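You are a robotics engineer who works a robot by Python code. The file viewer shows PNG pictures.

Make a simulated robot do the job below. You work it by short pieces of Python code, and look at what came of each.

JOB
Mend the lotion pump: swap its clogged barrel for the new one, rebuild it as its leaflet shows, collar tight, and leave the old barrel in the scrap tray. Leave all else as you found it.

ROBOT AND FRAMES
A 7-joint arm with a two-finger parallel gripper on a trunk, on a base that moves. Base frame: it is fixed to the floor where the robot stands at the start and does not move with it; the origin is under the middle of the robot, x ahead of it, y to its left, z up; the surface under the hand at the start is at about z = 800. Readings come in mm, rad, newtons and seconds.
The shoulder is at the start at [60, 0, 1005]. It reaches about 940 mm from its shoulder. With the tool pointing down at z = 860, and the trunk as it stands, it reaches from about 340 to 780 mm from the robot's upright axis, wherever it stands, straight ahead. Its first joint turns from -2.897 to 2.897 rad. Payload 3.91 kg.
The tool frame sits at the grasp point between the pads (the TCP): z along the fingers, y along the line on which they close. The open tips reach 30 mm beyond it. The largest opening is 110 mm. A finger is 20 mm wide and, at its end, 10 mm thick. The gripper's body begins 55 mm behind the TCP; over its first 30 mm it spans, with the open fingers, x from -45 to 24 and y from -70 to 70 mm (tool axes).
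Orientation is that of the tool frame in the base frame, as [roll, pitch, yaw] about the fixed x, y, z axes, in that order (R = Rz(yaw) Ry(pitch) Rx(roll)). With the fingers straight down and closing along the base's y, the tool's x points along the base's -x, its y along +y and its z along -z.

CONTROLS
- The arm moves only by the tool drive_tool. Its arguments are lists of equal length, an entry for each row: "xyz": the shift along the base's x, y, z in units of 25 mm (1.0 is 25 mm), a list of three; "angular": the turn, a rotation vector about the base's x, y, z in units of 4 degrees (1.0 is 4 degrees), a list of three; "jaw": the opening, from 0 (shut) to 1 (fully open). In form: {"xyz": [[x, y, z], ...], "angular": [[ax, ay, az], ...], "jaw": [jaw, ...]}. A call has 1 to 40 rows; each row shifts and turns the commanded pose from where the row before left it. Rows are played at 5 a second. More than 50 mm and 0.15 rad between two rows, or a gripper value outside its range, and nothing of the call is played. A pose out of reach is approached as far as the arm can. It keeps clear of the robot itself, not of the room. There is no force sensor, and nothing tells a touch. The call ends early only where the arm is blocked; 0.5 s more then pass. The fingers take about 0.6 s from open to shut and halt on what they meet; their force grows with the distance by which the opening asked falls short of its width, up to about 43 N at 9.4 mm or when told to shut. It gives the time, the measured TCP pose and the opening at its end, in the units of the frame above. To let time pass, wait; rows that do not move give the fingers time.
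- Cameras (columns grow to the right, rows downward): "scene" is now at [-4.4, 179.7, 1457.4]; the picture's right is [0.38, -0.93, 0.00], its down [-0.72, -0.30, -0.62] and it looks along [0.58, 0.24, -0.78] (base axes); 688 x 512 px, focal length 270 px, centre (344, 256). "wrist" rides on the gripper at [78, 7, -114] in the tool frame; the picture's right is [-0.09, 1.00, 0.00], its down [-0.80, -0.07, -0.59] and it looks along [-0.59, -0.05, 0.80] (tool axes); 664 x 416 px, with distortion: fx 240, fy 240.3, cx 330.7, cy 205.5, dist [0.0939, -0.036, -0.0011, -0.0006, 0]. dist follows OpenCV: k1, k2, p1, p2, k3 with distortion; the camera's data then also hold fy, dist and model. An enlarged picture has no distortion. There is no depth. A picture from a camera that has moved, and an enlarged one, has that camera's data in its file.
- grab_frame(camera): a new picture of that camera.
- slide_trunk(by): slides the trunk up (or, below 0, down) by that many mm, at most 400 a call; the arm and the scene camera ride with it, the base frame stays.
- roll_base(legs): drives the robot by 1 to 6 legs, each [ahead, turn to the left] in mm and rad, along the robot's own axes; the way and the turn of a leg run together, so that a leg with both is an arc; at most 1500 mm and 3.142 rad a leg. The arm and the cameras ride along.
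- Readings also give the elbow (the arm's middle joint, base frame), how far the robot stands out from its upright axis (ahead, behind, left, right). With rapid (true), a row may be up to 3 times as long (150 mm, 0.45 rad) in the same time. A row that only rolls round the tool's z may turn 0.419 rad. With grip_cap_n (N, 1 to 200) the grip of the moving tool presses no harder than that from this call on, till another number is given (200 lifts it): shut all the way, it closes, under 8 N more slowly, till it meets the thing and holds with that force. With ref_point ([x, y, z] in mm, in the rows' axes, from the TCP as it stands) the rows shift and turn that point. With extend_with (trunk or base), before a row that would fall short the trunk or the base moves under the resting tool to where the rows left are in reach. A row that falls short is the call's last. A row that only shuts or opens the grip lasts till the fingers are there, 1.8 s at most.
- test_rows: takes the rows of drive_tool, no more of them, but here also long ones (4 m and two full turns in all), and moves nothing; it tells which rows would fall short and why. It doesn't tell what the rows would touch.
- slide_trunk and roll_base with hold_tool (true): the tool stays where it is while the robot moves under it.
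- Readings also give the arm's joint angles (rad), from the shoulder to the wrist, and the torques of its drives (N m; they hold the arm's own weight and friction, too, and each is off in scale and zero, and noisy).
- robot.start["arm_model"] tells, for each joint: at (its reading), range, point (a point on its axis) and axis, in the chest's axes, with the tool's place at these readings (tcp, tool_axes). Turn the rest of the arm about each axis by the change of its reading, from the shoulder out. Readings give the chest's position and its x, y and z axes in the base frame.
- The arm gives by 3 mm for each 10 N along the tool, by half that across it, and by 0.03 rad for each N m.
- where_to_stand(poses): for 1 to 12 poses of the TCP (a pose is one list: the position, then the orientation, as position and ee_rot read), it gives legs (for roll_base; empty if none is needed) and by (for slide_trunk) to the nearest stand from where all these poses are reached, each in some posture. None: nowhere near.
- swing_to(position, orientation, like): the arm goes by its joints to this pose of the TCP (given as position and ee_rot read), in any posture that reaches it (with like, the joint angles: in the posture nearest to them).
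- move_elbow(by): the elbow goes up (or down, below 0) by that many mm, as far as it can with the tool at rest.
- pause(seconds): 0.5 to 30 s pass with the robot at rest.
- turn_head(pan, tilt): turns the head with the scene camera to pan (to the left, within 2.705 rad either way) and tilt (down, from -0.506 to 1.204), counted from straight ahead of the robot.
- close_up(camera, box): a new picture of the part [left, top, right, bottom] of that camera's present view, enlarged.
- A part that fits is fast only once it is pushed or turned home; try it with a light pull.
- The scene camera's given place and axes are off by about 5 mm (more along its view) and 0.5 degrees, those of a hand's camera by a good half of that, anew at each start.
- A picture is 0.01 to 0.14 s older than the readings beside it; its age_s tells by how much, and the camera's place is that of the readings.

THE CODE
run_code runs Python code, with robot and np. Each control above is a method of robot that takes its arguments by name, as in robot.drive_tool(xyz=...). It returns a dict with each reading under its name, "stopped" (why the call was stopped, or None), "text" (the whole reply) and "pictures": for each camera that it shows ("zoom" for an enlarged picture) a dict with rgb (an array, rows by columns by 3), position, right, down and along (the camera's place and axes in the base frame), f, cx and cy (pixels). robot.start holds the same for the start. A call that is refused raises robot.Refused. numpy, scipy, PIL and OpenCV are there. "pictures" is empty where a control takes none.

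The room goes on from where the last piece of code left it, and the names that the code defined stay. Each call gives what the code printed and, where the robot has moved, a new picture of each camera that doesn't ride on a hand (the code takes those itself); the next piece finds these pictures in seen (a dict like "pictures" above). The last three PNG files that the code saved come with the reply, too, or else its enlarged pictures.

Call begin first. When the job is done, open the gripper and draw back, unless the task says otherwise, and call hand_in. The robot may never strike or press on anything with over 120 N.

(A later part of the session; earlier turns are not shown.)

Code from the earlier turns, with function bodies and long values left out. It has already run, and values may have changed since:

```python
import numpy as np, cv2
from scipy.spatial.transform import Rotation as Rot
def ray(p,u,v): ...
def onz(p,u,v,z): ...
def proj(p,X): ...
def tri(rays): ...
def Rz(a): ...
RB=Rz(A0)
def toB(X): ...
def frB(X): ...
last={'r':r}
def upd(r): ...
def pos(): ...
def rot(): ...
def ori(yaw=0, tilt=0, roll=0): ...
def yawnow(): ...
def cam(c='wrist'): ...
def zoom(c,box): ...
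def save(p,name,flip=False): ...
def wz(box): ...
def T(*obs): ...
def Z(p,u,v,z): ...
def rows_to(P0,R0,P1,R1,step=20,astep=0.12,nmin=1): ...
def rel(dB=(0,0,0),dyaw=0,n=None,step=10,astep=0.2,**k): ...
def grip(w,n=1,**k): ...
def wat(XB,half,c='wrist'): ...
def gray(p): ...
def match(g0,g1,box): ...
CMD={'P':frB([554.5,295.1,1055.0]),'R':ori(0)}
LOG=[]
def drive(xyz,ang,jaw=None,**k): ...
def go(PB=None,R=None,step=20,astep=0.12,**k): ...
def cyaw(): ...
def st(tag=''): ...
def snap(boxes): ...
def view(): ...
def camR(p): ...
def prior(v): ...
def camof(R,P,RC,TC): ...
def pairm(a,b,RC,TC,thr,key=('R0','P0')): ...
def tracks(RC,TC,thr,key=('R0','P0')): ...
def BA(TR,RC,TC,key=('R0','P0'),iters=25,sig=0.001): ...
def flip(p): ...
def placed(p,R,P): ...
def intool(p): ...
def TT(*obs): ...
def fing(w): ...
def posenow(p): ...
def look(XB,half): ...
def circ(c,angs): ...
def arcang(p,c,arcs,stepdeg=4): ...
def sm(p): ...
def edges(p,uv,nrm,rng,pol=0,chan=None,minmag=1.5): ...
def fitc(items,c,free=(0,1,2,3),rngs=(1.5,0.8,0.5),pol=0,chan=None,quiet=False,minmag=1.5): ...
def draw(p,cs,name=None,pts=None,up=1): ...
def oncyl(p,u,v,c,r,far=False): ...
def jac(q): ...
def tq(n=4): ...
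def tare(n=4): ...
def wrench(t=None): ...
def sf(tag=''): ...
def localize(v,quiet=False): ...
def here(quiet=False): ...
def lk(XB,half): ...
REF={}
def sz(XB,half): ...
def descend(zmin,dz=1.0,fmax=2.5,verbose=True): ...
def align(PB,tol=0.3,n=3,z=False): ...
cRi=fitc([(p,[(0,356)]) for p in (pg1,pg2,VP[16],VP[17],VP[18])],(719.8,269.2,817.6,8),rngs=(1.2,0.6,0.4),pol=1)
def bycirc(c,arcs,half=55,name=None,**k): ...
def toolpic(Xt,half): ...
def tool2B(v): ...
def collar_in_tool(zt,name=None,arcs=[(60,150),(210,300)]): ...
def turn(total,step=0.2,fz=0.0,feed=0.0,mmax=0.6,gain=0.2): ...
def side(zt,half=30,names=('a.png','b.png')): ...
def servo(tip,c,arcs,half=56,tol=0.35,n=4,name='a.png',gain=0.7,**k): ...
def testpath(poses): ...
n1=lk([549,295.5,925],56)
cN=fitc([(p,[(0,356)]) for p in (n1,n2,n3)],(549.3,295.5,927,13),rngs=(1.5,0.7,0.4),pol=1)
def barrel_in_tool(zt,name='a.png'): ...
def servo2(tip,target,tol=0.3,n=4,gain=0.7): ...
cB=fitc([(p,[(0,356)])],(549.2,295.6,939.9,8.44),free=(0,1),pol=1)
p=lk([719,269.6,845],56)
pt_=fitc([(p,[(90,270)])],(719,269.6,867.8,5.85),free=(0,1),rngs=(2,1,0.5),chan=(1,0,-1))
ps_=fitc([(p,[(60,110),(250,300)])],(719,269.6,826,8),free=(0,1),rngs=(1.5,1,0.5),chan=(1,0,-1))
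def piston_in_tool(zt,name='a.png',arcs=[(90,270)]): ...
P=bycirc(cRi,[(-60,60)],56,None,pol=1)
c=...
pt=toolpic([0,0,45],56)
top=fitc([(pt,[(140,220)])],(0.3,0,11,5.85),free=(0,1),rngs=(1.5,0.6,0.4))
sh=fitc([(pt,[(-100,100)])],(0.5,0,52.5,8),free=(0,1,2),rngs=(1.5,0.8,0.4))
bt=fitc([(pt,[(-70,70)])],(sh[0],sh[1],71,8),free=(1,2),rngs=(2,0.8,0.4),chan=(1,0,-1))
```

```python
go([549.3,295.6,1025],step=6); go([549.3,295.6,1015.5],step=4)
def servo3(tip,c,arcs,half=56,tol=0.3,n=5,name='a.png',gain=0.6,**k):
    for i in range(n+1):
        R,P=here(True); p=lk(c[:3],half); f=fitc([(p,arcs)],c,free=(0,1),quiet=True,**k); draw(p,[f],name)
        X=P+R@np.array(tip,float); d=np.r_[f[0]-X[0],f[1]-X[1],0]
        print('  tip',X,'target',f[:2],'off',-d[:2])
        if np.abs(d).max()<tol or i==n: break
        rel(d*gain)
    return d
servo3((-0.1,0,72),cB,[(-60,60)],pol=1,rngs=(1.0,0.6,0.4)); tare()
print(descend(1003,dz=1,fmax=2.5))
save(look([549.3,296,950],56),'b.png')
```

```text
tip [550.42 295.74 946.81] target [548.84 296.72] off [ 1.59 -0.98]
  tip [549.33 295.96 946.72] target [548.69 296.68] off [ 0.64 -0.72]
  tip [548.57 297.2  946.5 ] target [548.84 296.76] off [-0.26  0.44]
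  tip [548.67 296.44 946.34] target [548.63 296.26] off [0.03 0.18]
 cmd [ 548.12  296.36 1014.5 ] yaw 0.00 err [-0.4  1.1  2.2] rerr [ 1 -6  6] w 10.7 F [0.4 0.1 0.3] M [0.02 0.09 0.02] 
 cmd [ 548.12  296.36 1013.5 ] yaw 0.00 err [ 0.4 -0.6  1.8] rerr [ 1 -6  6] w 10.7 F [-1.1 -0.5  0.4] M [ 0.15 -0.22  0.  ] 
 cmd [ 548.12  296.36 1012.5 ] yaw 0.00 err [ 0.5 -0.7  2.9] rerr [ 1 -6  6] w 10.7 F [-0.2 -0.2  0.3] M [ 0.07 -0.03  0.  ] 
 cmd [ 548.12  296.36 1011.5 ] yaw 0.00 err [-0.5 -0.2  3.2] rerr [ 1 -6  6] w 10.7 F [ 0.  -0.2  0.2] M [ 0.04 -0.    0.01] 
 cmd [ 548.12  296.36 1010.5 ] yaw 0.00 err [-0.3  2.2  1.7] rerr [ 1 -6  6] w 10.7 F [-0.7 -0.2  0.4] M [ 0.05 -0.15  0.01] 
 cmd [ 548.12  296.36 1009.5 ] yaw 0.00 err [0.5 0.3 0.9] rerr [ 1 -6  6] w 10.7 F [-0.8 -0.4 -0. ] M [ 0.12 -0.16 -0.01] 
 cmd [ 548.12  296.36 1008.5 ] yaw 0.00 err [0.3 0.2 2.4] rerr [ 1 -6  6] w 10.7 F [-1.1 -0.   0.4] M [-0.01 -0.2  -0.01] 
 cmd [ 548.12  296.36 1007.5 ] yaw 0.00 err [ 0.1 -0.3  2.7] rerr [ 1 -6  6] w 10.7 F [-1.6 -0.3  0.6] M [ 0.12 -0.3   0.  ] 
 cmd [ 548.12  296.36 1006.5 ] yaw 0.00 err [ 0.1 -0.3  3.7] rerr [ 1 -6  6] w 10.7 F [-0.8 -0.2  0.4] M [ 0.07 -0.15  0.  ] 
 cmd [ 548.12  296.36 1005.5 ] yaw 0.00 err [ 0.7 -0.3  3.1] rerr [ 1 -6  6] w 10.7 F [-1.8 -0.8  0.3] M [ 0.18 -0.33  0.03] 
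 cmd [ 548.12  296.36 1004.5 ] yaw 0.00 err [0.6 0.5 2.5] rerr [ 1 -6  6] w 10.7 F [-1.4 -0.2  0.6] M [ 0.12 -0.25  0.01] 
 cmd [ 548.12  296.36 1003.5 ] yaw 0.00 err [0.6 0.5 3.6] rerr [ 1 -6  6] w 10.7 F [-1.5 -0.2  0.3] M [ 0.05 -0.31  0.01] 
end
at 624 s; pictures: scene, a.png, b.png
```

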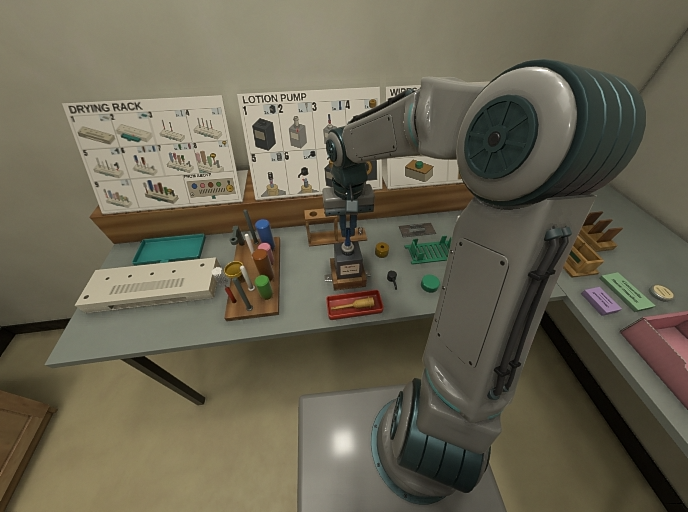

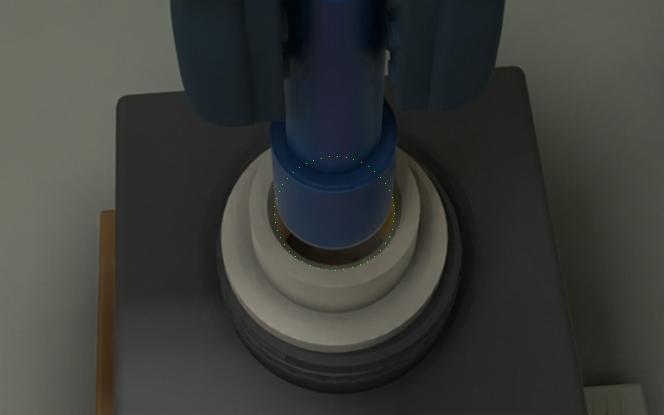

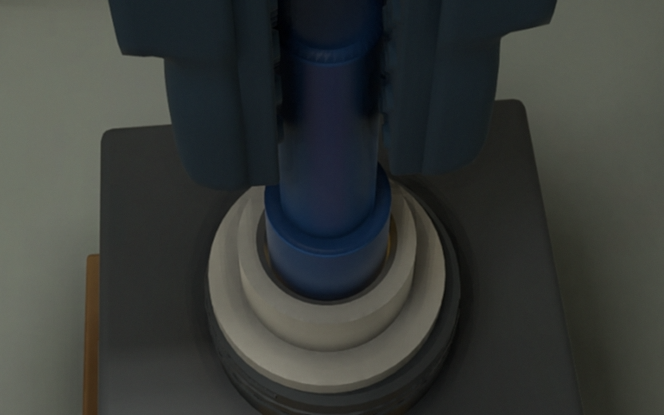

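```python
tare(); print(descend(994,dz=2,fmax=3)); print(descend(985,dz=1,fmax=3.5))
R,P=here(); print('top',P[2]-11)
rel((0,0,1.0)); grip(16); grip(28); rel(n=2); rel((0,0,35),step=6); here(); u1=lk([549,296,958],56)
rel((-45,0,0),step=15); here(); u2=lk([549,296,958],56)
cS=fitc([(p,[(90,270)]) for p in (u1,u2)],(549,296.3,980.5,5.85),free=(0,1,2),rngs=(1.5,0.6,0.4),chan=(1,0,-1))
cB=fitc([(p,[(-70,70)]) for p in (u1,u2)],cB,free=(0,1),rngs=(1,0.6,0.4),pol=1)
draw(u1,[cS,cB],'a.png'); draw(u2,[cS,cB],'b.png')
```

```text
cmd [ 548.12  296.36 1001.5 ] yaw 0.00 err [1.  0.3 2.3] rerr [ 1 -6  6] w 10.7 F [-1.  -0.5  0.4] M [ 0.19 -0.23 -0.  ] 
 cmd [548.12 296.36 999.5 ] yaw 0.00 err [ 2.7 -0.3  2.8] rerr [ 1 -6  6] w 10.7 F [-0.8 -0.1 -0. ] M [ 0.09 -0.19  0.02] 
 cmd [548.12 296.36 997.5 ] yaw 0.00 err [1.4 0.8 2.8] rerr [ 1 -6  6] w 10.7 F [-0.5  0.1  0.2] M [ 0.01 -0.09  0.01] 
 cmd [548.12 296.36 995.5 ] yaw 0.00 err [0.5 1.1 2.3] rerr [ 1 -6  6] w 10.7 F [-0.7 -0.1  0.2] M [-0.   -0.13 -0.03] 
end
 cmd [548.12 296.36 994.5 ] yaw 0.00 err [-0.7 -0.6  1.4] rerr [ 1 -6  6] w 10.7 F [-0.2  0.2 -0.1] M [-0.01 -0.05  0.04] 
 cmd [548.12 296.36 993.5 ] yaw 0.00 err [ 0.9 -0.   2.8] rerr [ 1 -6  6] w 10.7 F [-0.9  0.1  0.2] M [ 0.04 -0.13  0.01] 
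 cmd [548.12 296.36 992.5 ] yaw 0.00 err [ 0.9 -0.   3.9] rerr [ 1 -6  6] w 10.7 F [ 0.1  0.3 -0.1] M [-0.08  0.02  0.02] 
 cmd [548.12 296.36 991.5 ] yaw 0.00 err [0.3 0.4 2.6] rerr [ 1 -6  6] w 10.7 F [-1.5 -0.1  0.3] M [ 0.05 -0.26  0.01] 
 cmd [548.12 296.36 990.5 ] yaw 0.00 err [-0.1  0.3  1.7] rerr [-2 -6  6] w 10.7 F [-0.2  0.3  0.7] M [ 0.07 -0.01  0.02] 
 cmd [548.12 296.36 989.5 ] yaw 0.00 err [1.1 0.9 1.8] rerr [-2 -6  6] w 10.7 F [-1.2  0.4  0.2] M [ 0.02 -0.24 -0.01] 
 cmd [548.12 296.36 988.5 ] yaw 0.00 err [1.1 0.9 2.8] rerr [-2 -6  6] w 10.7 F [-1.7  0.5 -0.1] M [ 0.03 -0.36 -0.  ] 
 cmd [548.12 296.36 987.5 ] yaw 0.00 err [1.1 0.9 3.7] rerr [ 1 -6  6] w 10.7 F [-0.7  0.6 -2.1] M [-0.01 -0.2  -0.  ] 
 cmd [548.12 296.36 986.5 ] yaw 0.00 err [1.  0.9 4.7] rerr [ -2 -10   7] w 10.7 F [-3.6 -2.  -4.4] M [ 0.23 -0.82  0.03] 
touch
loc [548.31 296.78 991.34] -cmd [0.19 0.42 4.84] rot [-0.1 -8.2  6.7] inl 76 / 132
top 980.3407859335775
loc [ 548.33  296.55 1025.22] -cmd [0.21 0.2  2.72] rot [-1.3 -8.4  6.6] inl 103 / 180
loc [ 503.67  297.36 1025.22] -cmd [0.55 1.01 2.72] rot [-1.5 -8.1  6.5] inl 70 / 116
circle [548.15 296.83 980.7    5.85] n 92 mad 0.02
circle [548.23 296.85 939.9    8.44] n 70 mad 0.11
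at 643 s; pictures: scene, a.png, b.png
```

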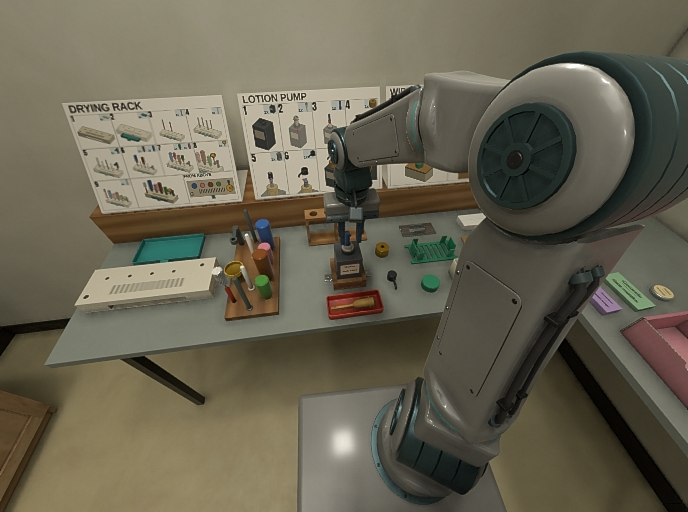

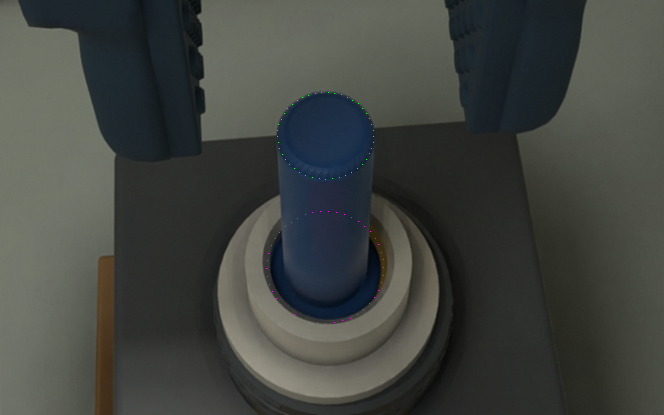

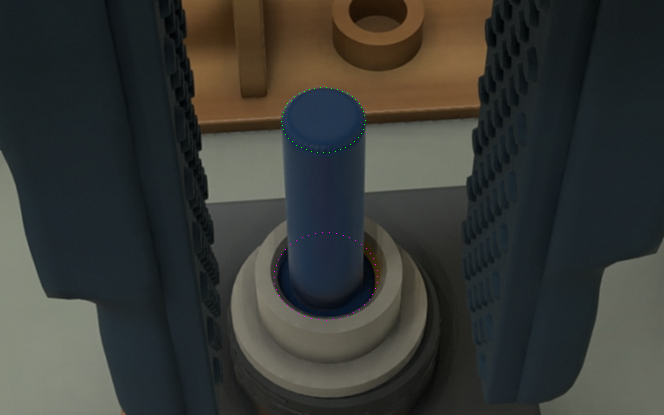

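```python
def neck(p,c0):
    return fitc([(p,[(-100,100)])],(c0[0],c0[1],914.6,18.2),free=(0,1,3),rngs=(1.5,0.8,0.5),pol=1,minmag=0.8)
k0=neck(n1,cN); k1=neck(u1,cN); draw(n1,[k0],'a.png'); draw(u1,[k1,cB],'b.png')
go([549,296,1040])
r=upd(robot.move_elbow(by=30)); print(r['text'])
rel(n=2); st(); print(last['r']['joint angles'])
```

```text
circle [549.58 295.27 914.6   18.72] n 37 mad 0.08
circle [548.23 294.93 914.6   18.31] n 18 mad 0.12
clock: 645.0
position: [423.4, 458.9, 1041.8]
ee_rot: [3.141, 0.01, -2.806]
grip_width: 27.6
joint angles: [0.103, 0.22, 0.332, 1.82, -0.08, 1.108, 0.202]
joint torques: [0.55, -14.12, 0.95, -6.25, -0.18, 0.07, 0.04]
elbow: [137.7, 293.4, 1368.5]
out of reach, approached as far as the arm can: row 1
trunk travel left (down, up): [-450.0, 160.0]
robot x, y, heading: [-31.3, 242.3, 0.281]
stands out: [549.0, 250.0, 258.0, 258.0]
chest position: [-34.3, 242.2, 1004.4]
chest axes: [[0.961, 0.2767, 0.0], [-0.2767, 0.961, -0.0002], [-0.0001, 0.0002, 1.0]]
head pan, tilt: [-0.098, 0.852]
 cmd [ 549.  296. 1040.] yaw 0.000 err [0.09 1.55 1.8 ] rerr(mrad) [ -2 -10   7] w 27.6 tq [0.13, -14.05, 1.0, -5.96, -0.14, 0.04, 0.08] 
[0.105, 0.22, 0.333, 1.822, -0.082, 1.107, 0.204]
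at 646 s; pictures: scene, a.png, b.png
```

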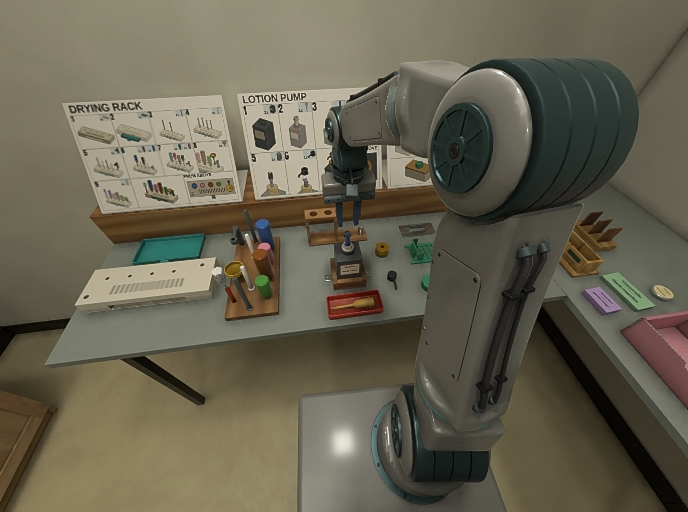

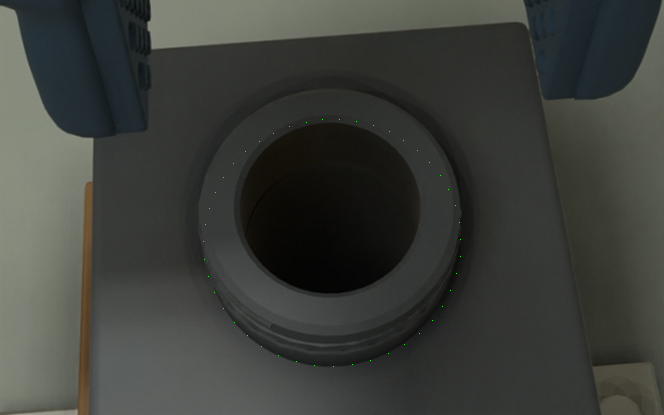

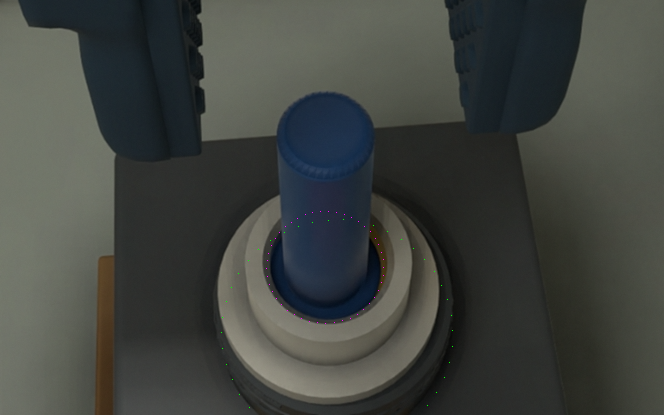

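```python
n0=len(LOG)
for d in [(8,0,0),(-16,0,0),(8,8,0),(0,-16,0),(0,8,8),(0,0,-16),(6,6,8),(-12,-12,0),(6,6,0)]:
    rel(d); rel()
e=np.mean([l[1] for l in LOG[n0:]],0); re=np.mean([l[2] for l in LOG[n0:]],0); print(e,re*1000)
CMD['P']=CMD['P']+frB(e); CMD['R']=Rot.from_rotvec(RB@re).as_matrix()@CMD['R']
go([549.3,295.6,1020],ori(0),step=8); st(); here()
u3=lk([549,296,925],56)
def neck(p,c0): return fitc([(p,[(-80,80)])],(c0[0],c0[1],914.6,18.6),free=(0,1),rngs=(1.5,0.8,0.5),pol=1,minmag=0.8)
k0=neck(n1,cN); k1=neck(u3,cN); cB=fitc([(u3,[(-70,70)])],cB,free=(0,1),rngs=(1,0.6,0.4),pol=1); draw(u3,[k1,cB],'b.png')
```

```text
[-0.14 -0.04  2.04] [-0.84 -7.78  5.87]
 cmd [ 549.3  295.6 1020. ] yaw 0.000 err [ 0.42  1.31 -0.3 ] rerr(mrad) [0 3 6] w 27.6 tq [0.09, -14.81, 0.93, -5.87, -0.04, 0.08, 0.01] 
loc [ 549.99  296.76 1020.24] -cmd [0.69 1.16 0.24] rot [0.3 2.  6.4] inl 101 / 174
circle [549.45 295.32 914.6   18.6 ] n 36 mad 0.08
circle [549.6  295.29 914.6   18.6 ] n 35 mad 0.07
circle [548.46 296.8  939.9    8.44] n 36 mad 0.07
at 657 s; pictures: scene, b.png
```

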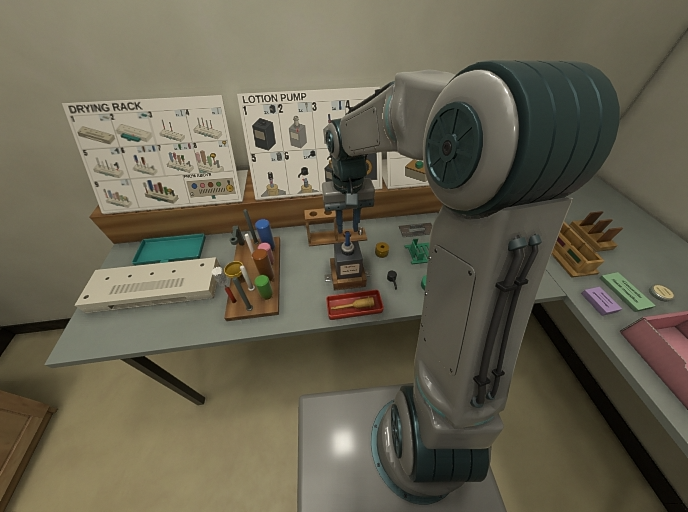

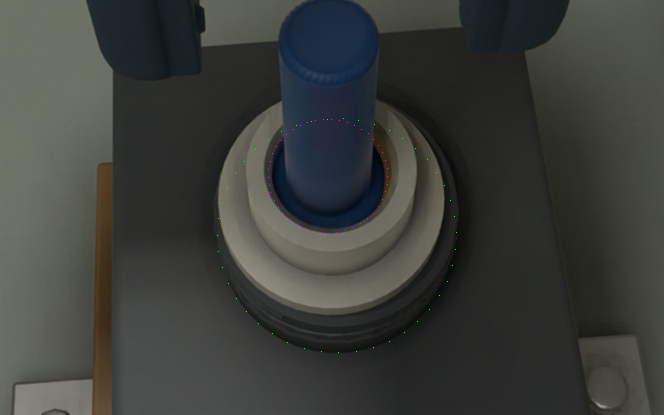

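```python
grip(36); go([548.3,295.4,963.5],step=8)
servo2((0,0,25),(548.4,296.2),tol=0.4,n=2); tare()
grip(29); grip(0,grip_cap_n=15); rel(n=3); sf()
rel((0.9,-0.5,0.3)); rel(); sf(); here()
servo2((0,0,25),(549.3,295.6),tol=0.4,n=2); sf()
rel((0,0,-0.4)); grip(28); grip(36); rel(n=2); rel((0,0,60),step=6); here()
u1=lk([549,296,950],60)
cS=fitc([(u1,[(90,270)])],cS,free=(0,1),rngs=(2,0.8,0.4),chan=(1,0,-1))
cB=fitc([(u1,[(-70,70)])],(cS[0],cS[1],939.9,8.44),free=(0,1),rngs=(1,0.6,0.4),pol=1); draw(u1,[cS,cB],'a.png')
```

```text
tip [548.23 295.42 938.16] off [-0.17 -0.78] P-cmd [-0.01  0.01 -0.34]
  tip [549.38 295.51 938.06] off [ 0.98 -0.69] P-cmd [ 1.02 -0.43 -0.44]
  tip [548.4  296.73 937.98] off [0.   0.53] P-cmd [ 0.72  0.3  -0.52]
 cmd [547.73 296.43 963.5 ] yaw 0.00 err [2.1 0.1 0.7] rerr [-2  3  6] w 23.2 F [-0.4  0.6 -0.4] M [-0.01 -0.1   0.01] 
 cmd [548.63 295.93 963.8 ] yaw 0.00 err [1.2 0.6 0.4] rerr [-2  3  6] w 23.2 F [ 0.1  0.5 -0.2] M [ 0.03 -0.01  0.01] 
loc [548.69 296.44 963.86] -cmd [0.05 0.51 0.06] rot [-1.7  2.5  7. ] inl 41 / 81
  tip [548.72 296.34 938.85] off [-0.58  0.74] P-cmd [0.15 0.45 0.05]
  tip [549.55 295.51 938.78] off [ 0.25 -0.09] P-cmd [ 0.57  0.12 -0.02]
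 cmd [549.04 295.42 963.8 ] yaw 0.00 err [ 0.1 -0.2 -0.2] rerr [-2  3  6] w 23.2 F [ 0.5 -0.2 -0.4] M [-0.01  0.04  0.01] 
loc [ 550.32  295.34 1023.43] -cmd [ 1.28 -0.08  0.03] rot [-0.8  1.9  6.6] inl 129 / 183
circle [549.43 295.88 980.7    5.85] n 46 mad 0.03
circle [549.34 295.96 939.9    8.44] n 34 mad 0.07
at 673 s; pictures: scene, a.png
```

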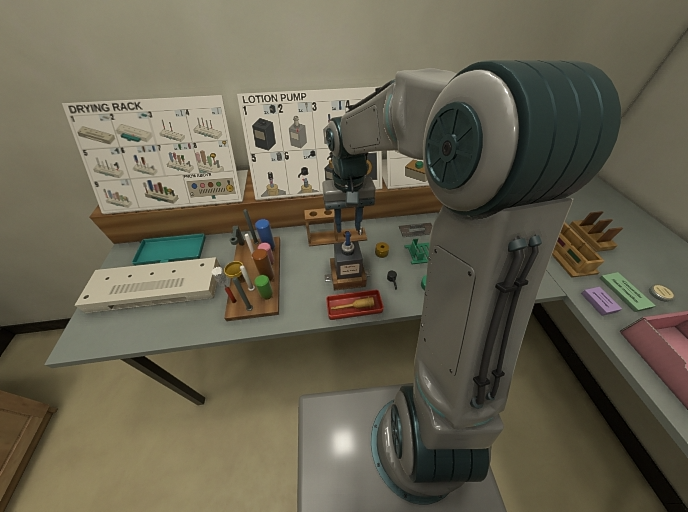

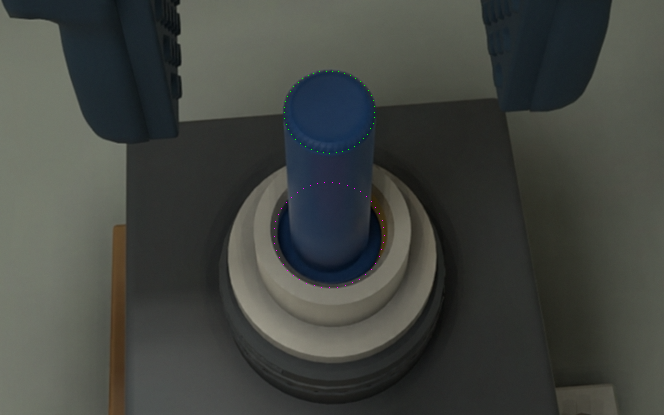

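```python
go([549,295,1035]); go([625,170.8,1035]); grip(60); go([625,170.8,880],step=15); go([625,170.8,839],step=8)
ref=fitc([(REF['collar_held'],[(60,150),(210,300)])],(0,0,10.6,21.15),free=(0,1,3),rngs=(2,1,0.5),chan=(-1,0,1))
def collar2(zt,name='a.png'):
    rel(n=2); t=toolpic([0,0,zt+5],75)
    c=fitc([(t,[(100,260)])],(0,0,zt,21.13),free=(0,1,3),rngs=(3,1.5,0.6,0.4),chan=(-1,0,1))
    h=fitc([(t,[(-80,80)])],(c[0],c[1],zt-1.5,7),free=(0,1,3),rngs=(1.5,0.6,0.4),pol=1)
    draw(t,[c,h],name); return c,h,t
for i in range(3):
    z=look([625,170,820],75)['TP'][2]; print('z',z)
    c,h,t=collar2(z-828.3)
    if max(abs(c[0]),abs(c[1]))<0.35: break
    rel(tool2B([c[0],c[1],0])*0.7)
```

```text
circle [-0.66 -0.13 10.6  20.72] n 43 mad 0.03
z 838.7809398324378
circle [-0.75  0.11 10.48 21.61] n 41 mad 0.04
circle [-0.59  0.07  8.98  6.54] n 41 mad 0.01
z 839.0206354238746
circle [ 0.08  0.18 10.72 21.66] n 41 mad 0.04
circle [0.24 0.14 9.22 6.57] n 41 mad 0.01
at 682 s; pictures: scene, a.png
```

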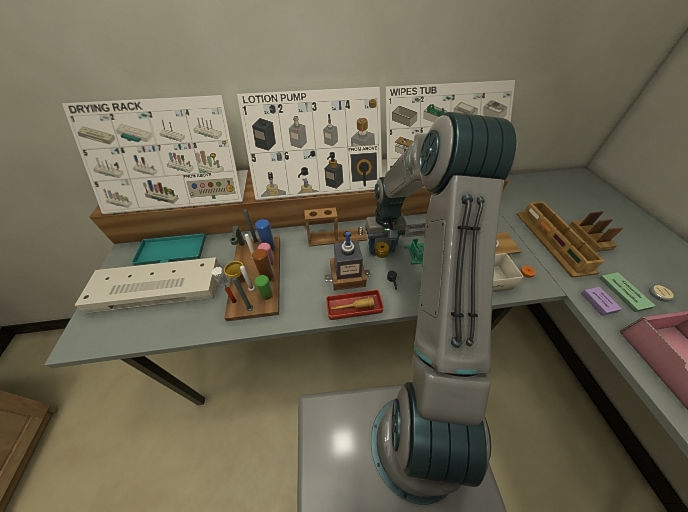

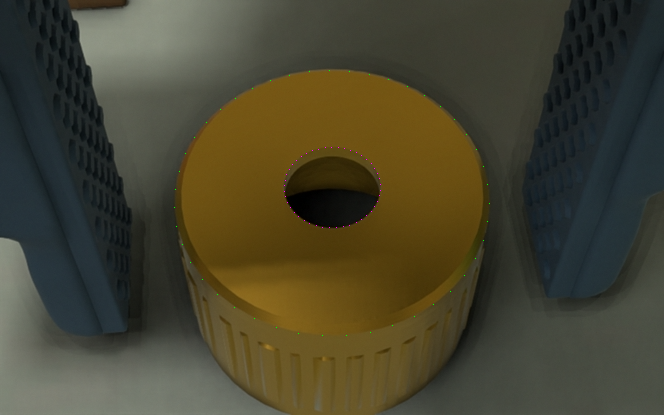

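```python
tare(); grip(47); grip(0,grip_cap_n=200); rel(n=3); sf('shut')
rel((0,0,30),step=6); go([625,171,1045]); go([549.2,295.6,1045]); rel(n=2)
t=toolpic([0,0,15],75)
h=fitc([(t,[(-80,80)])],(0.2,0,9.1,6.55),free=(0,1,3),rngs=(1.5,0.6,0.4)); draw(t,[h],'a.png')
servo2((h[0],h[1],12),cS,tol=0.4,n=2)
rel((0,0,-30),step=6); rel((0,0,-17),step=4)
servo2((h[0],h[1],12),cS,tol=0.3,n=4); tare()
save(toolpic([0,0,15],60),'b.png')
```

```text
shut cmd [625.53 170.88 839.  ] yaw 0.00 err [-0.4 -2.   0.2] rerr [-2  5  6] w 41.2 F [-0.3 -0.   0.4] M [ 0.03 -0.07  0.02] 
circle [ 0.27 -0.08  9.1   6.57] n 39 mad 0.03
  tip [ 549.28  296.07 1034.23] off [-0.15  0.19] P-cmd [0.38 0.57 1.23]
  tip [549.42 295.75 986.62] off [-0.02 -0.13] P-cmd [0.52 0.25 0.62]
at 697 s; pictures: scene, a.png, b.png
```

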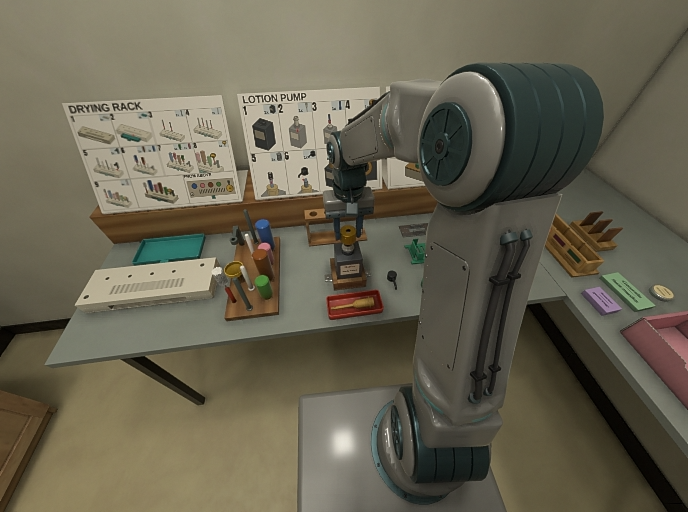

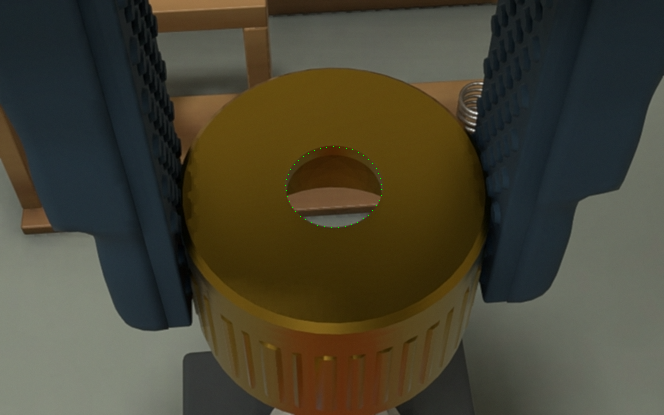

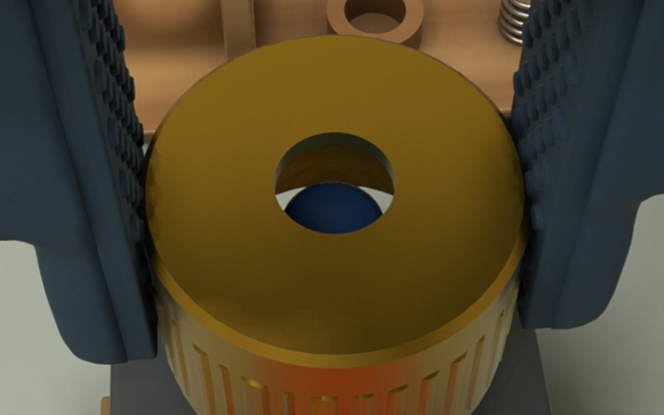

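```python
print(descend(986,dz=1,fmax=2.5))
save(toolpic([0,0,15],60),'a.png')
```

```text
cmd [549.2 295.6 997. ] yaw 0.00 err [ 1.4 -0.7  1. ] rerr [-2  3  6] w 41.2 F [0.2 0.1 0.1] M [0.02 0.03 0.04] 
 cmd [549.2 295.6 996. ] yaw 0.00 err [-0.6 -0.   0.3] rerr [-2  5  6] w 41.2 F [-0.7 -0.3  0.3] M [ 0.07 -0.13  0.  ] 
 cmd [549.2 295.6 995. ] yaw 0.00 err [1.2 0.5 0.8] rerr [-2  5  6] w 41.2 F [-1.5 -0.2  0.3] M [ 0.07 -0.31 -0.  ] 
 cmd [549.2 295.6 994. ] yaw 0.00 err [ 1.1 -0.7 -0.6] rerr [-2  5  6] w 41.2 F [-0.6  0.   0.3] M [ 0.01 -0.12 -0.01] 
 cmd [549.2 295.6 993. ] yaw 0.00 err [ 1.1 -0.6  0.3] rerr [-2  3  6] w 41.2 F [ 0.4 -0.1  0. ] M [0.02 0.09 0.02] 
 cmd [549.2 295.6 992. ] yaw 0.00 err [-0.9  1.2 -0.4] rerr [-2  5  6] w 41.2 F [-2.6  0.1 -0.2] M [ 0.04 -0.6  -0.05] 
 cmd [549.2 295.6 991. ] yaw 0.00 err [0.6 1.7 0.9] rerr [-2  5  6] w 41.2 F [-1.4 -0.4  0.2] M [ 0.1  -0.27 -0.  ] 
 cmd [549.2 295.6 990. ] yaw 0.00 err [-1.1  1.5  1.1] rerr [-2  5  6] w 41.2 F [-1.8 -0.4  0.4] M [ 0.08 -0.37 -0.  ] 
 cmd [549.2 295.6 989. ] yaw 0.00 err [0.3 1.6 1.2] rerr [-2  3  6] w 41.2 F [-2.8 -0.5 -0. ] M [ 0.1  -0.63 -0.02] 
 cmd [549.2 295.6 988. ] yaw 0.00 err [ 0.2  0.7 -0.2] rerr [-2  5  6] w 41.2 F [-1.2 -0.6  0.6] M [ 0.16 -0.25  0.01] 
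 cmd [549.2 295.6 987. ] yaw 0.00 err [-0.2  0.6 -0.3] rerr [-2  5  6] w 41.2 F [-0.7 -0.2  0.9] M [ 0.08 -0.09  0.03] 
 cmd [549.2 295.6 986. ] yaw 0.00 err [-0.7  2.   1.1] rerr [-2  5  6] w 41.2 F [-1.1 -0.5  0.2] M [ 0.14 -0.21  0.  ] 
end
at 706 s; pictures: scene, a.png
```

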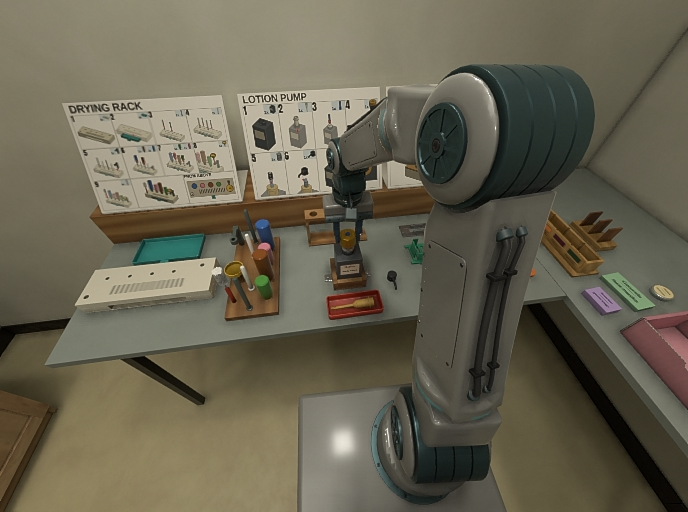

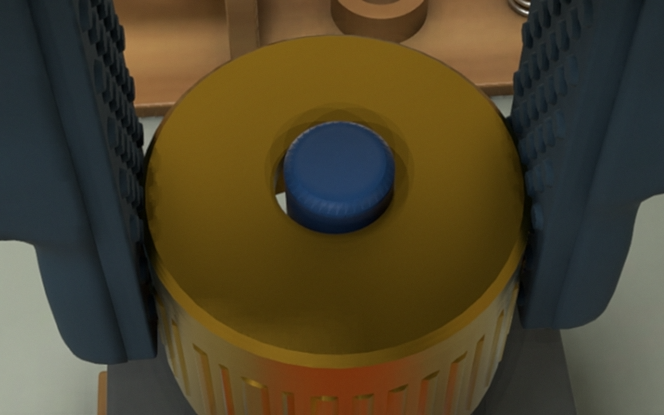

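```python
rel((0.2,-0.6,-13),step=3)
servo2((0.2,0,38),(549.3,295.6),tol=0.3,n=4); tare()
print(descend(955,dz=1,fmax=2.5)); here()
save(toolpic([0,0,20],75),'a.png'); save(sz([549,295.5,935],40),'b.png')
```

```text
tip [549.42 295.49 935.64] off [ 0.12 -0.11] P-cmd [0.34 0.52 0.63]
 cmd [549.4 295.  972. ] yaw 0.00 err [-0.3  0.7  0.3] rerr [-2  5  6] w 41.2 F [ 0.2 -0.1  0.3] M [0.03 0.04 0.02] 
 cmd [549.4 295.  971. ] yaw 0.00 err [-1.2  1.6 -0.3] rerr [-2  5  6] w 41.2 F [-0.6 -0.1 -0.3] M [ 0.07 -0.13  0.03] 
 cmd [549.4 295.  970. ] yaw 0.00 err [1.  0.5 0.1] rerr [-2  5  6] w 41.2 F [ 0.   0.1 -0.7] M [-0.03 -0.05 -0.01] 
 cmd [549.4 295.  969. ] yaw 0.00 err [0.9 0.5 1.2] rerr [-2  5  6] w 41.2 F [ 0.3 -0.3  0.1] M [0.04 0.08 0.01] 
 cmd [549.4 295.  968. ] yaw 0.00 err [0.6 0.6 1.5] rerr [-2  5  6] w 41.2 F [-0.   0.2 -0.2] M [-0.03 -0.03 -0.02] 
 cmd [549.4 295.  967. ] yaw 0.00 err [ 0.  -0.5  0.6] rerr [-2  5  6] w 41.2 F [-0.7 -0.3  0.2] M [ 0.08 -0.13  0.01] 
 cmd [549.4 295.  966. ] yaw 0.00 err [ 0.1 -0.1  0. ] rerr [-2  3  6] w 41.2 F [ 0.7  0.4 -0.6] M [-0.1   0.14 -0.01] 
 cmd [549.4 295.  965. ] yaw 0.00 err [ 0.3 -0.2  0.9] rerr [-2  5  6] w 41.2 F [-0.5 -0.3  0.6] M [ 0.04 -0.11 -0.01] 
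 cmd [549.4 295.  964. ] yaw 0.00 err [-0.1  0.7 -0.6] rerr [-2  5  6] w 41.2 F [-0.6 -0.1  0.3] M [ 0.05 -0.1   0.02] 
 cmd [549.4 295.  963. ] yaw 0.00 err [0.7 0.7 0.4] rerr [-2  5  6] w 41.2 F [-0.6 -0.1  0.5] M [ 0.02 -0.1   0.01] 
 cmd [549.4 295.  962. ] yaw 0.00 err [ 0.4  1.2 -0.9] rerr [-2  5  6] w 41.2 F [-0.5 -0.3  0.1] M [ 0.06 -0.08  0.01] 
 cmd [549.4 295.  961. ] yaw 0.00 err [0.4 1.2 0.2] rerr [-2  5  6] w 41.2 F [ 0.4 -0.2  0.4] M [0.03 0.11 0.01] 
 cmd [549.4 295.  960. ] yaw 0.00 err [-0.1  1.2 -0.3] rerr [-2  5  6] w 41.2 F [-1.  -0.2  0. ] M [ 0.08 -0.19  0.03] 
 cmd [549.4 295.  959. ] yaw 0.00 err [-0.1  1.2  0.8] rerr [-2  5  6] w 41.2 F [ 0.2 -0.1  0.3] M [0.02 0.04 0.  ] 
 cmd [549.4 295.  958. ] yaw 0.00 err [ 0.3 -0.1  2.4] rerr [0 5 6] w 41.2 F [ 0.2 -1.2 -0.7] M [-0.01 -0.04 -0.01] 
 cmd [549.4 295.  957. ] yaw 0.00 err [ 0.3 -0.1  3.4] rerr [-2  5  6] w 41.2 F [-0.6 -0.5 -2.5] M [ 0.09 -0.21  0.02] 
 cmd [549.4 295.  956. ] yaw 0.00 err [ 0.3 -0.1  4.4] rerr [-2  3  6] w 41.2 F [-0.  -0.  -7.2] M [-0.03 -0.17 -0.02] 
touch
loc [549.79 295.58 959.2 ] -cmd [0.39 0.58 3.2 ] rot [-1.7  3.3  6.1] inl 32 / 76
at 723 s; pictures: scene, a.png, b.png
```

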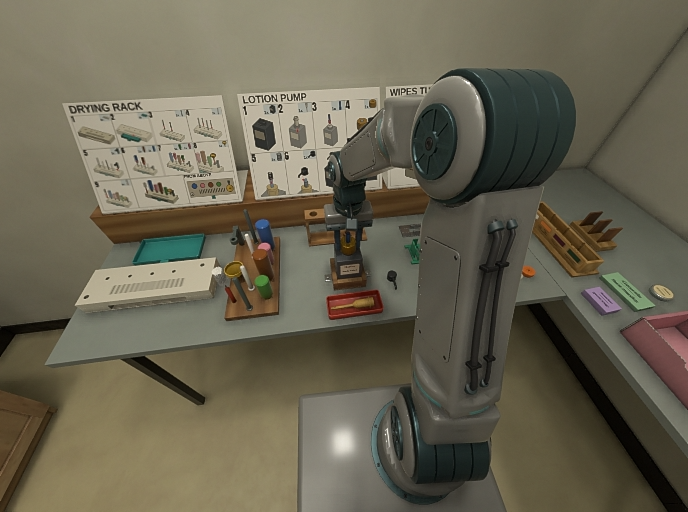

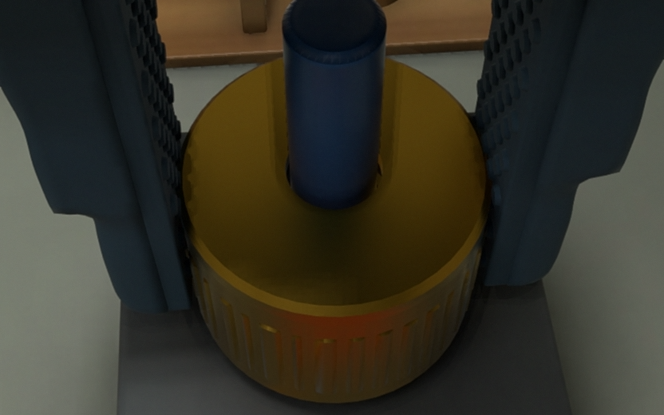

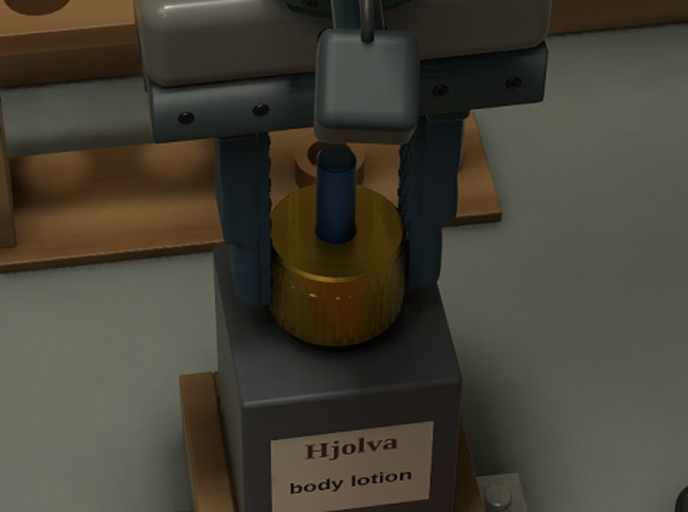

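```python
rel((0,0,0.6))
print(turn(-2.6,fz=-4,feed=0.48,gain=0.12,mmax=0.3))
z0=toB(CMD['P'])[2]
for i in range(6):
    rel((0,0,0.7)); rel(); sf()
    if wrench()[2]>3.5: break
save(sz([549,295.5,935],40),'b.png')
```

```text
cmd [549.4  295.   956.89] yaw -0.20 err [ 0.2 -0.3  3.4] rerr [-1  2  3] w 41.2 F [-0.6 -0.3 -5. ] M [-0.12 -0.26 -0.04] 
 cmd [549.4  295.   956.92] yaw -0.40 err [ 0.3 -0.4  3.3] rerr [1 3 2] w 41.2 F [-0.2 -0.6 -5. ] M [-0.   -0.16 -0.06] 
 cmd [549.4  295.   956.95] yaw -0.60 err [ 0.3 -0.5  3.2] rerr [0 5 5] w 41.2 F [ 1.7  1.1 -3. ] M [ 0.05 -0.31 -0.04] 
 cmd [549.4  295.   956.73] yaw -0.80 err [0.3 0.1 1.8] rerr [ 1  5 -2] w 41.2 F [-0.4  1.9 -2.9] M [ 0.07 -0.25 -0.08] 
 cmd [549.4 295.  956.5] yaw -1.00 err [0.2 0.  1.9] rerr [0 3 4] w 41.2 F [ 0.1  1.9 -5.1] M [ 0.18 -0.1  -0.04] 
 cmd [549.4  295.   956.54] yaw -1.20 err [ 0.1 -0.   1.8] rerr [0 4 5] w 41.2 F [ 0.1  1.4 -5.1] M [ 0.14 -0.19 -0.07] 
 cmd [549.4  295.   956.57] yaw -1.40 err [ 0.2 -0.   1.6] rerr [2 3 5] w 41.2 F [ 2.2  1.  -4.9] M [ 0.23 -0.22 -0.03] 
 cmd [549.4  295.   956.59] yaw -1.60 err [ 0.2 -0.   1.6] rerr [1 3 5] w 41.2 F [ 2.9  0.5 -5.9] M [ 0.17 -0.17 -0.05] 
 cmd [549.4  295.   956.72] yaw -1.80 err [-0.1 -0.   1.4] rerr [2 3 5] w 41.2 F [ 2.5  0.6 -3.2] M [ 0.2  -0.12 -0.04] 
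 cmd [549.4  295.   956.52] yaw -2.00 err [-0.2  0.1  1.5] rerr [1 3 2] w 41.2 F [ 1.6  0.6 -5.3] M [ 0.21 -0.39 -0.07] 
 cmd [549.4  295.   956.58] yaw -2.20 err [-0.7  1.2  2. ] rerr [3 0 1] w 41.2 F [ 1.6 -1.5 -2.6] M [ 0.44 -0.27 -0.  ] 
 cmd [549.4  295.   956.32] yaw -2.40 err [-0.7  1.3  2.2] rerr [2 3 1] w 41.2 F [ 2.7 -0.4 -3.2] M [ 0.32 -0.12 -0.  ] 
 cmd [549.4  295.   956.12] yaw -2.60 err [-1.   1.5  2.2] rerr [ 2 -1  3] w 41.2 F [ 2.2 -2.1 -5.2] M [ 0.36 -0.25 -0.02] 
None
 cmd [549.4  295.   956.82] yaw -2.60 err [-1.   1.4  1.5] rerr [ 2 -1  3] w 41.2 F [ 3.  -1.9 -5.3] M [ 0.22 -0.08 -0.05] 
 cmd [549.4  295.   957.52] yaw -2.60 err [-1.   1.4  0.8] rerr [ 2 -1  3] w 41.2 F [ 2.8 -1.9 -3.2] M [ 0.26 -0.13 -0.04] 
 cmd [549.4  295.   958.22] yaw -2.60 err [-0.9  1.5  0.2] rerr [ 2 -1  3] w 41.2 F [ 2.9 -1.8 -1. ] M [ 0.25  0.1  -0.06] 
 cmd [549.4  295.   958.92] yaw -2.60 err [-0.6  1.4 -0.5] rerr [1 1 3] w 41.2 F [3.7 0.5 2. ] M [ 0.09  0.17 -0.06] 
 cmd [549.4  295.   959.62] yaw -2.60 err [-0.2  1.3 -1. ] rerr [1 5 4] w 41.2 F [ 4.  -1.2  4.7] M [ 0.2   0.23 -0.05]
at 740 s; pictures: scene, b.png
```

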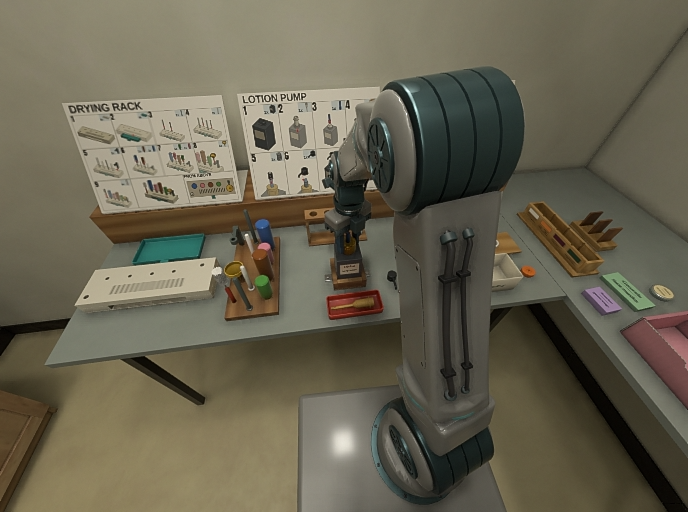

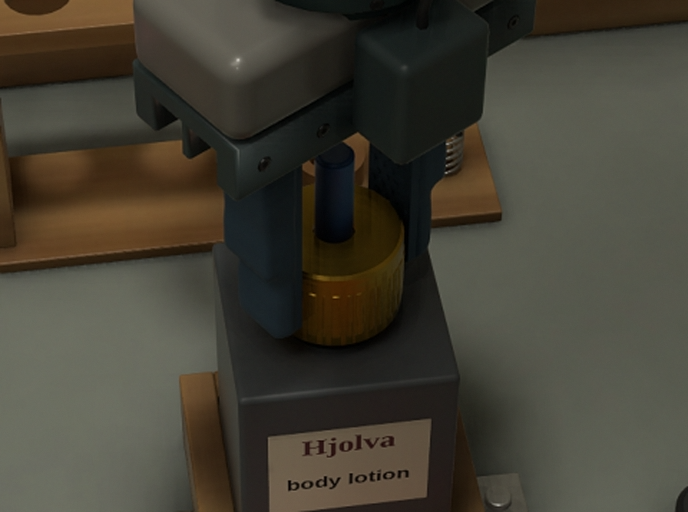

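```python
rel((-0.3,0,-1.4)); rel(); sf()
grip(58); rel(n=2); rel(dyaw=5.2,astep=0.25); rel(n=2)
def centre_collar():
    for i in range(2):
        c,t=collar_in_tool(10.4,'a.png'); d=tool2B([c[0],c[1],0]); print(d)
        if np.abs(d).max()<0.5: break
        rel(d*0.7)
centre_collar(); tare(); grip(47); grip(0); rel(n=3); sf('shut')
print(turn(-5.2,step=0.26,fz=-2,feed=0.48,gain=0.12,mmax=0.3))
save(sz([549,295.5,935],40),'b.png')
```

```text
cmd [549.1  295.   958.22] yaw -2.60 err [-0.5  1.4  0.2] rerr [1 3 4] w 41.2 F [-0.4 -1.3  0.7] M [ 0.27 -0.7  -0.05] 
circle [-1.94 -0.34 10.4  20.88] n 46 mad 0.02
[-1.48  1.29 -0.  ]
circle [-1.06 -0.64 10.4  20.89] n 46 mad 0.02
[-0.58  1.09 -0.  ]
shut cmd [547.66 296.67 958.22] yaw 2.60 err [ 0.2 -0.5  0.5] rerr [ 2 -7  4] w 41.5 F [0.3 1.8 0.2] M [-0.1   0.   -0.04] 
 cmd [547.66 296.67 957.84] yaw 2.34 err [ 0.5 -0.1  0.8] rerr [ 1 -7  1] w 41.5 F [ 2.2  3.5 -0.6] M [-0.41  0.4  -0.1 ] 
 cmd [547.66 296.67 957.55] yaw 2.08 err [0.3 0.7 2.2] rerr [-3 -7  0] w 41.5 F [-1.3 -0.4  0.4] M [ 0.25 -0.18  0.01] 
 cmd [547.66 296.67 957.14] yaw 1.82 err [0.7 0.9 2.5] rerr [-5 -6  2] w 41.5 F [ 0.  -0.9  0.6] M [ 0.14  0.04 -0.04] 
 cmd [547.66 296.67 956.71] yaw 1.56 err [0.7 0.9 2.9] rerr [-2 -9 -1] w 41.5 F [-3.2 -2.  -1.9] M [ 0.23 -0.18 -0.09] 
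 cmd [547.66 296.67 956.57] yaw 1.30 err [3.1 0.8 1.8] rerr [-7 -5 -2] w 41.5 F [-4.8 -3.  -1. ] M [ 0.38 -0.22 -0.08] 
 cmd [547.66 296.67 956.33] yaw 1.04 err [2.9 0.7 2.2] rerr [ -6 -11   0] w 41.5 F [-3.8 -2.  -2.1] M [ 0.19 -0.03 -0.1 ] 
 cmd [547.66 296.67 956.22] yaw 0.78 err [3.4 0.4 2.1] rerr [-7 -5  2] w 41.5 F [-4.1 -1.2 -0.8] M [ 0.28  0.27 -0.05] 
 cmd [547.66 296.67 955.95] yaw 0.52 err [1.7 0.1 2.2] rerr [-9 -6  4] w 41.6 F [-5.1  0.  -0.1] M [ 0.26 -0.04 -0.09] 
 cmd [547.66 296.67 955.59] yaw 0.26 err [ 2.1 -0.2  2.3] rerr [-12   1   1] w 41.6 F [-5.5  0.9  0.1] M [ 0.65  0.02 -0.02] 
 cmd [547.66 296.67 955.22] yaw 0.00 err [ 1.8 -0.4  2.6] rerr [-8  2  7] w 41.6 F [-3.  -0.1 -0. ] M [ 0.62  0.1  -0.09] 
 cmd [547.66 296.67 954.85] yaw -0.26 err [ 1.9 -1.7  2. ] rerr [-5  8  1] w 41.6 F [-4.9 -0.2 -1.8] M [ 0.67 -0.26 -0.12] 
 cmd [547.66 296.67 954.71] yaw -0.52 err [ 1.4 -2.1  2.1] rerr [-6  5 -4] w 41.6 F [-5.4  1.6 -2.1] M [ 0.74 -0.56 -0.06] 
 cmd [547.66 296.67 954.6 ] yaw -0.78 err [ 1.8 -1.7  2.3] rerr [-5  6  1] w 41.6 F [-3.8  2.  -2.4] M [ 0.9  -0.28 -0.05] 
 cmd [547.66 296.67 954.53] yaw -1.04 err [ 1.8 -2.   2.2] rerr [-1  9 -4] w 41.6 F [-3.6  2.  -2.5] M [ 0.49 -0.22 -0.11] 
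 cmd [547.66 296.67 954.46] yaw -1.30 err [ 1.5 -2.1  2.1] rerr [ 1 10 -4] w 41.6 F [-3.   3.6 -2.7] M [ 0.79 -0.32 -0.08] 
 cmd [547.66 296.67 954.42] yaw -1.56 err [ 0.6 -2.2  2.8] rerr [ 2 10  0] w 41.6 F [-1.3  2.8 -2.6] M [ 0.97 -0.48 -0.09] 
 cmd [547.66 296.67 954.37] yaw -1.82 err [ 0.1 -2.3  2.6] rerr [ 3  7 -4] w 41.6 F [-1.3  1.2 -2.3] M [ 0.7  -0.27 -0.08] 
 cmd [547.66 296.67 954.28] yaw -2.08 err [-1.1 -1.4  2.3] rerr [ 5  6 -3] w 41.6 F [-0.6  1.  -2.4] M [ 0.83 -0.32 -0.06] 
 cmd [547.66 296.67 954.2 ] yaw -2.34 err [-1.4 -1.1  2.4] rerr [3 5 3] w 41.6 F [1.3 0.7 0.4] M [ 0.65 -0.27 -0.08] 
 cmd [547.66 296.67 953.79] yaw -2.60 err [-1.4 -0.9  3.8] rerr [5 1 0] w 41.6 F [-0.2 -1.1 -2.6] M [ 0.91 -0.83 -0.04] 
None
at 774 s; pictures: scene, a.png, b.png
```

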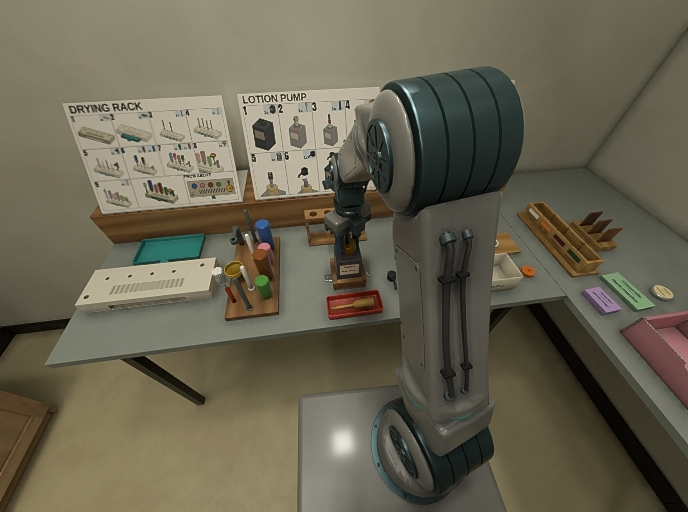

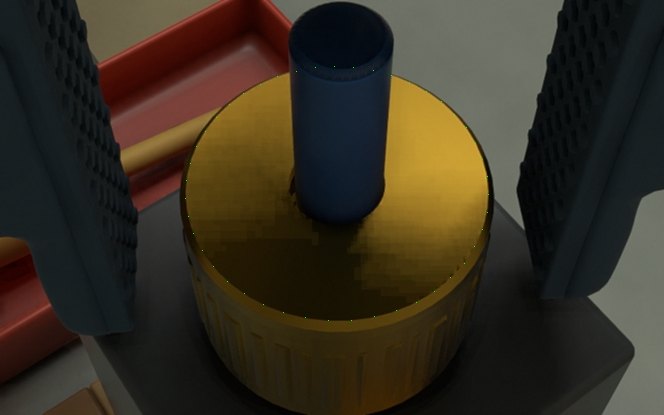

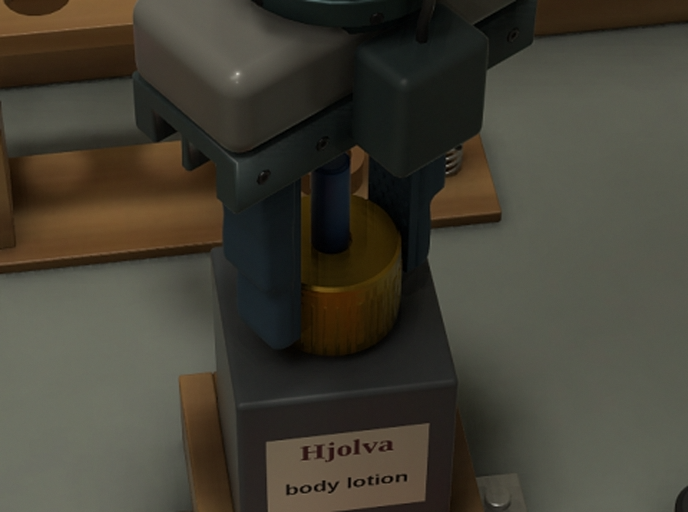

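```python
rel((0,0,1.0)); grip(58); rel(n=2); go([549.0,295.4,955.6]); rel(dyaw=5.2,astep=0.25); rel(n=2)
R,P=here(); print('axis in tool',R.T@(np.array([549.3,295.6,946])-P))
t2=toolpic([0,0,-20],60); s=fitc([(t2,[(90,270)])],(0,0,P[2]-980.5,5.85),free=(0,1),rngs=(2.5,1,0.5),chan=(1,0,-1)); draw(t2,[s],'a.png')
```

```text
loc [549.58 295.56 956.41] -cmd [0.58 0.16 0.81] rot [ 3.1 -7.1  1.2] inl 1 / 8
axis in tool [-0.31  0.18 10.41]
circle [ -0.47   0.5  -24.09   5.85] n 46 mad 0.05
at 781 s; pictures: scene, a.png
```

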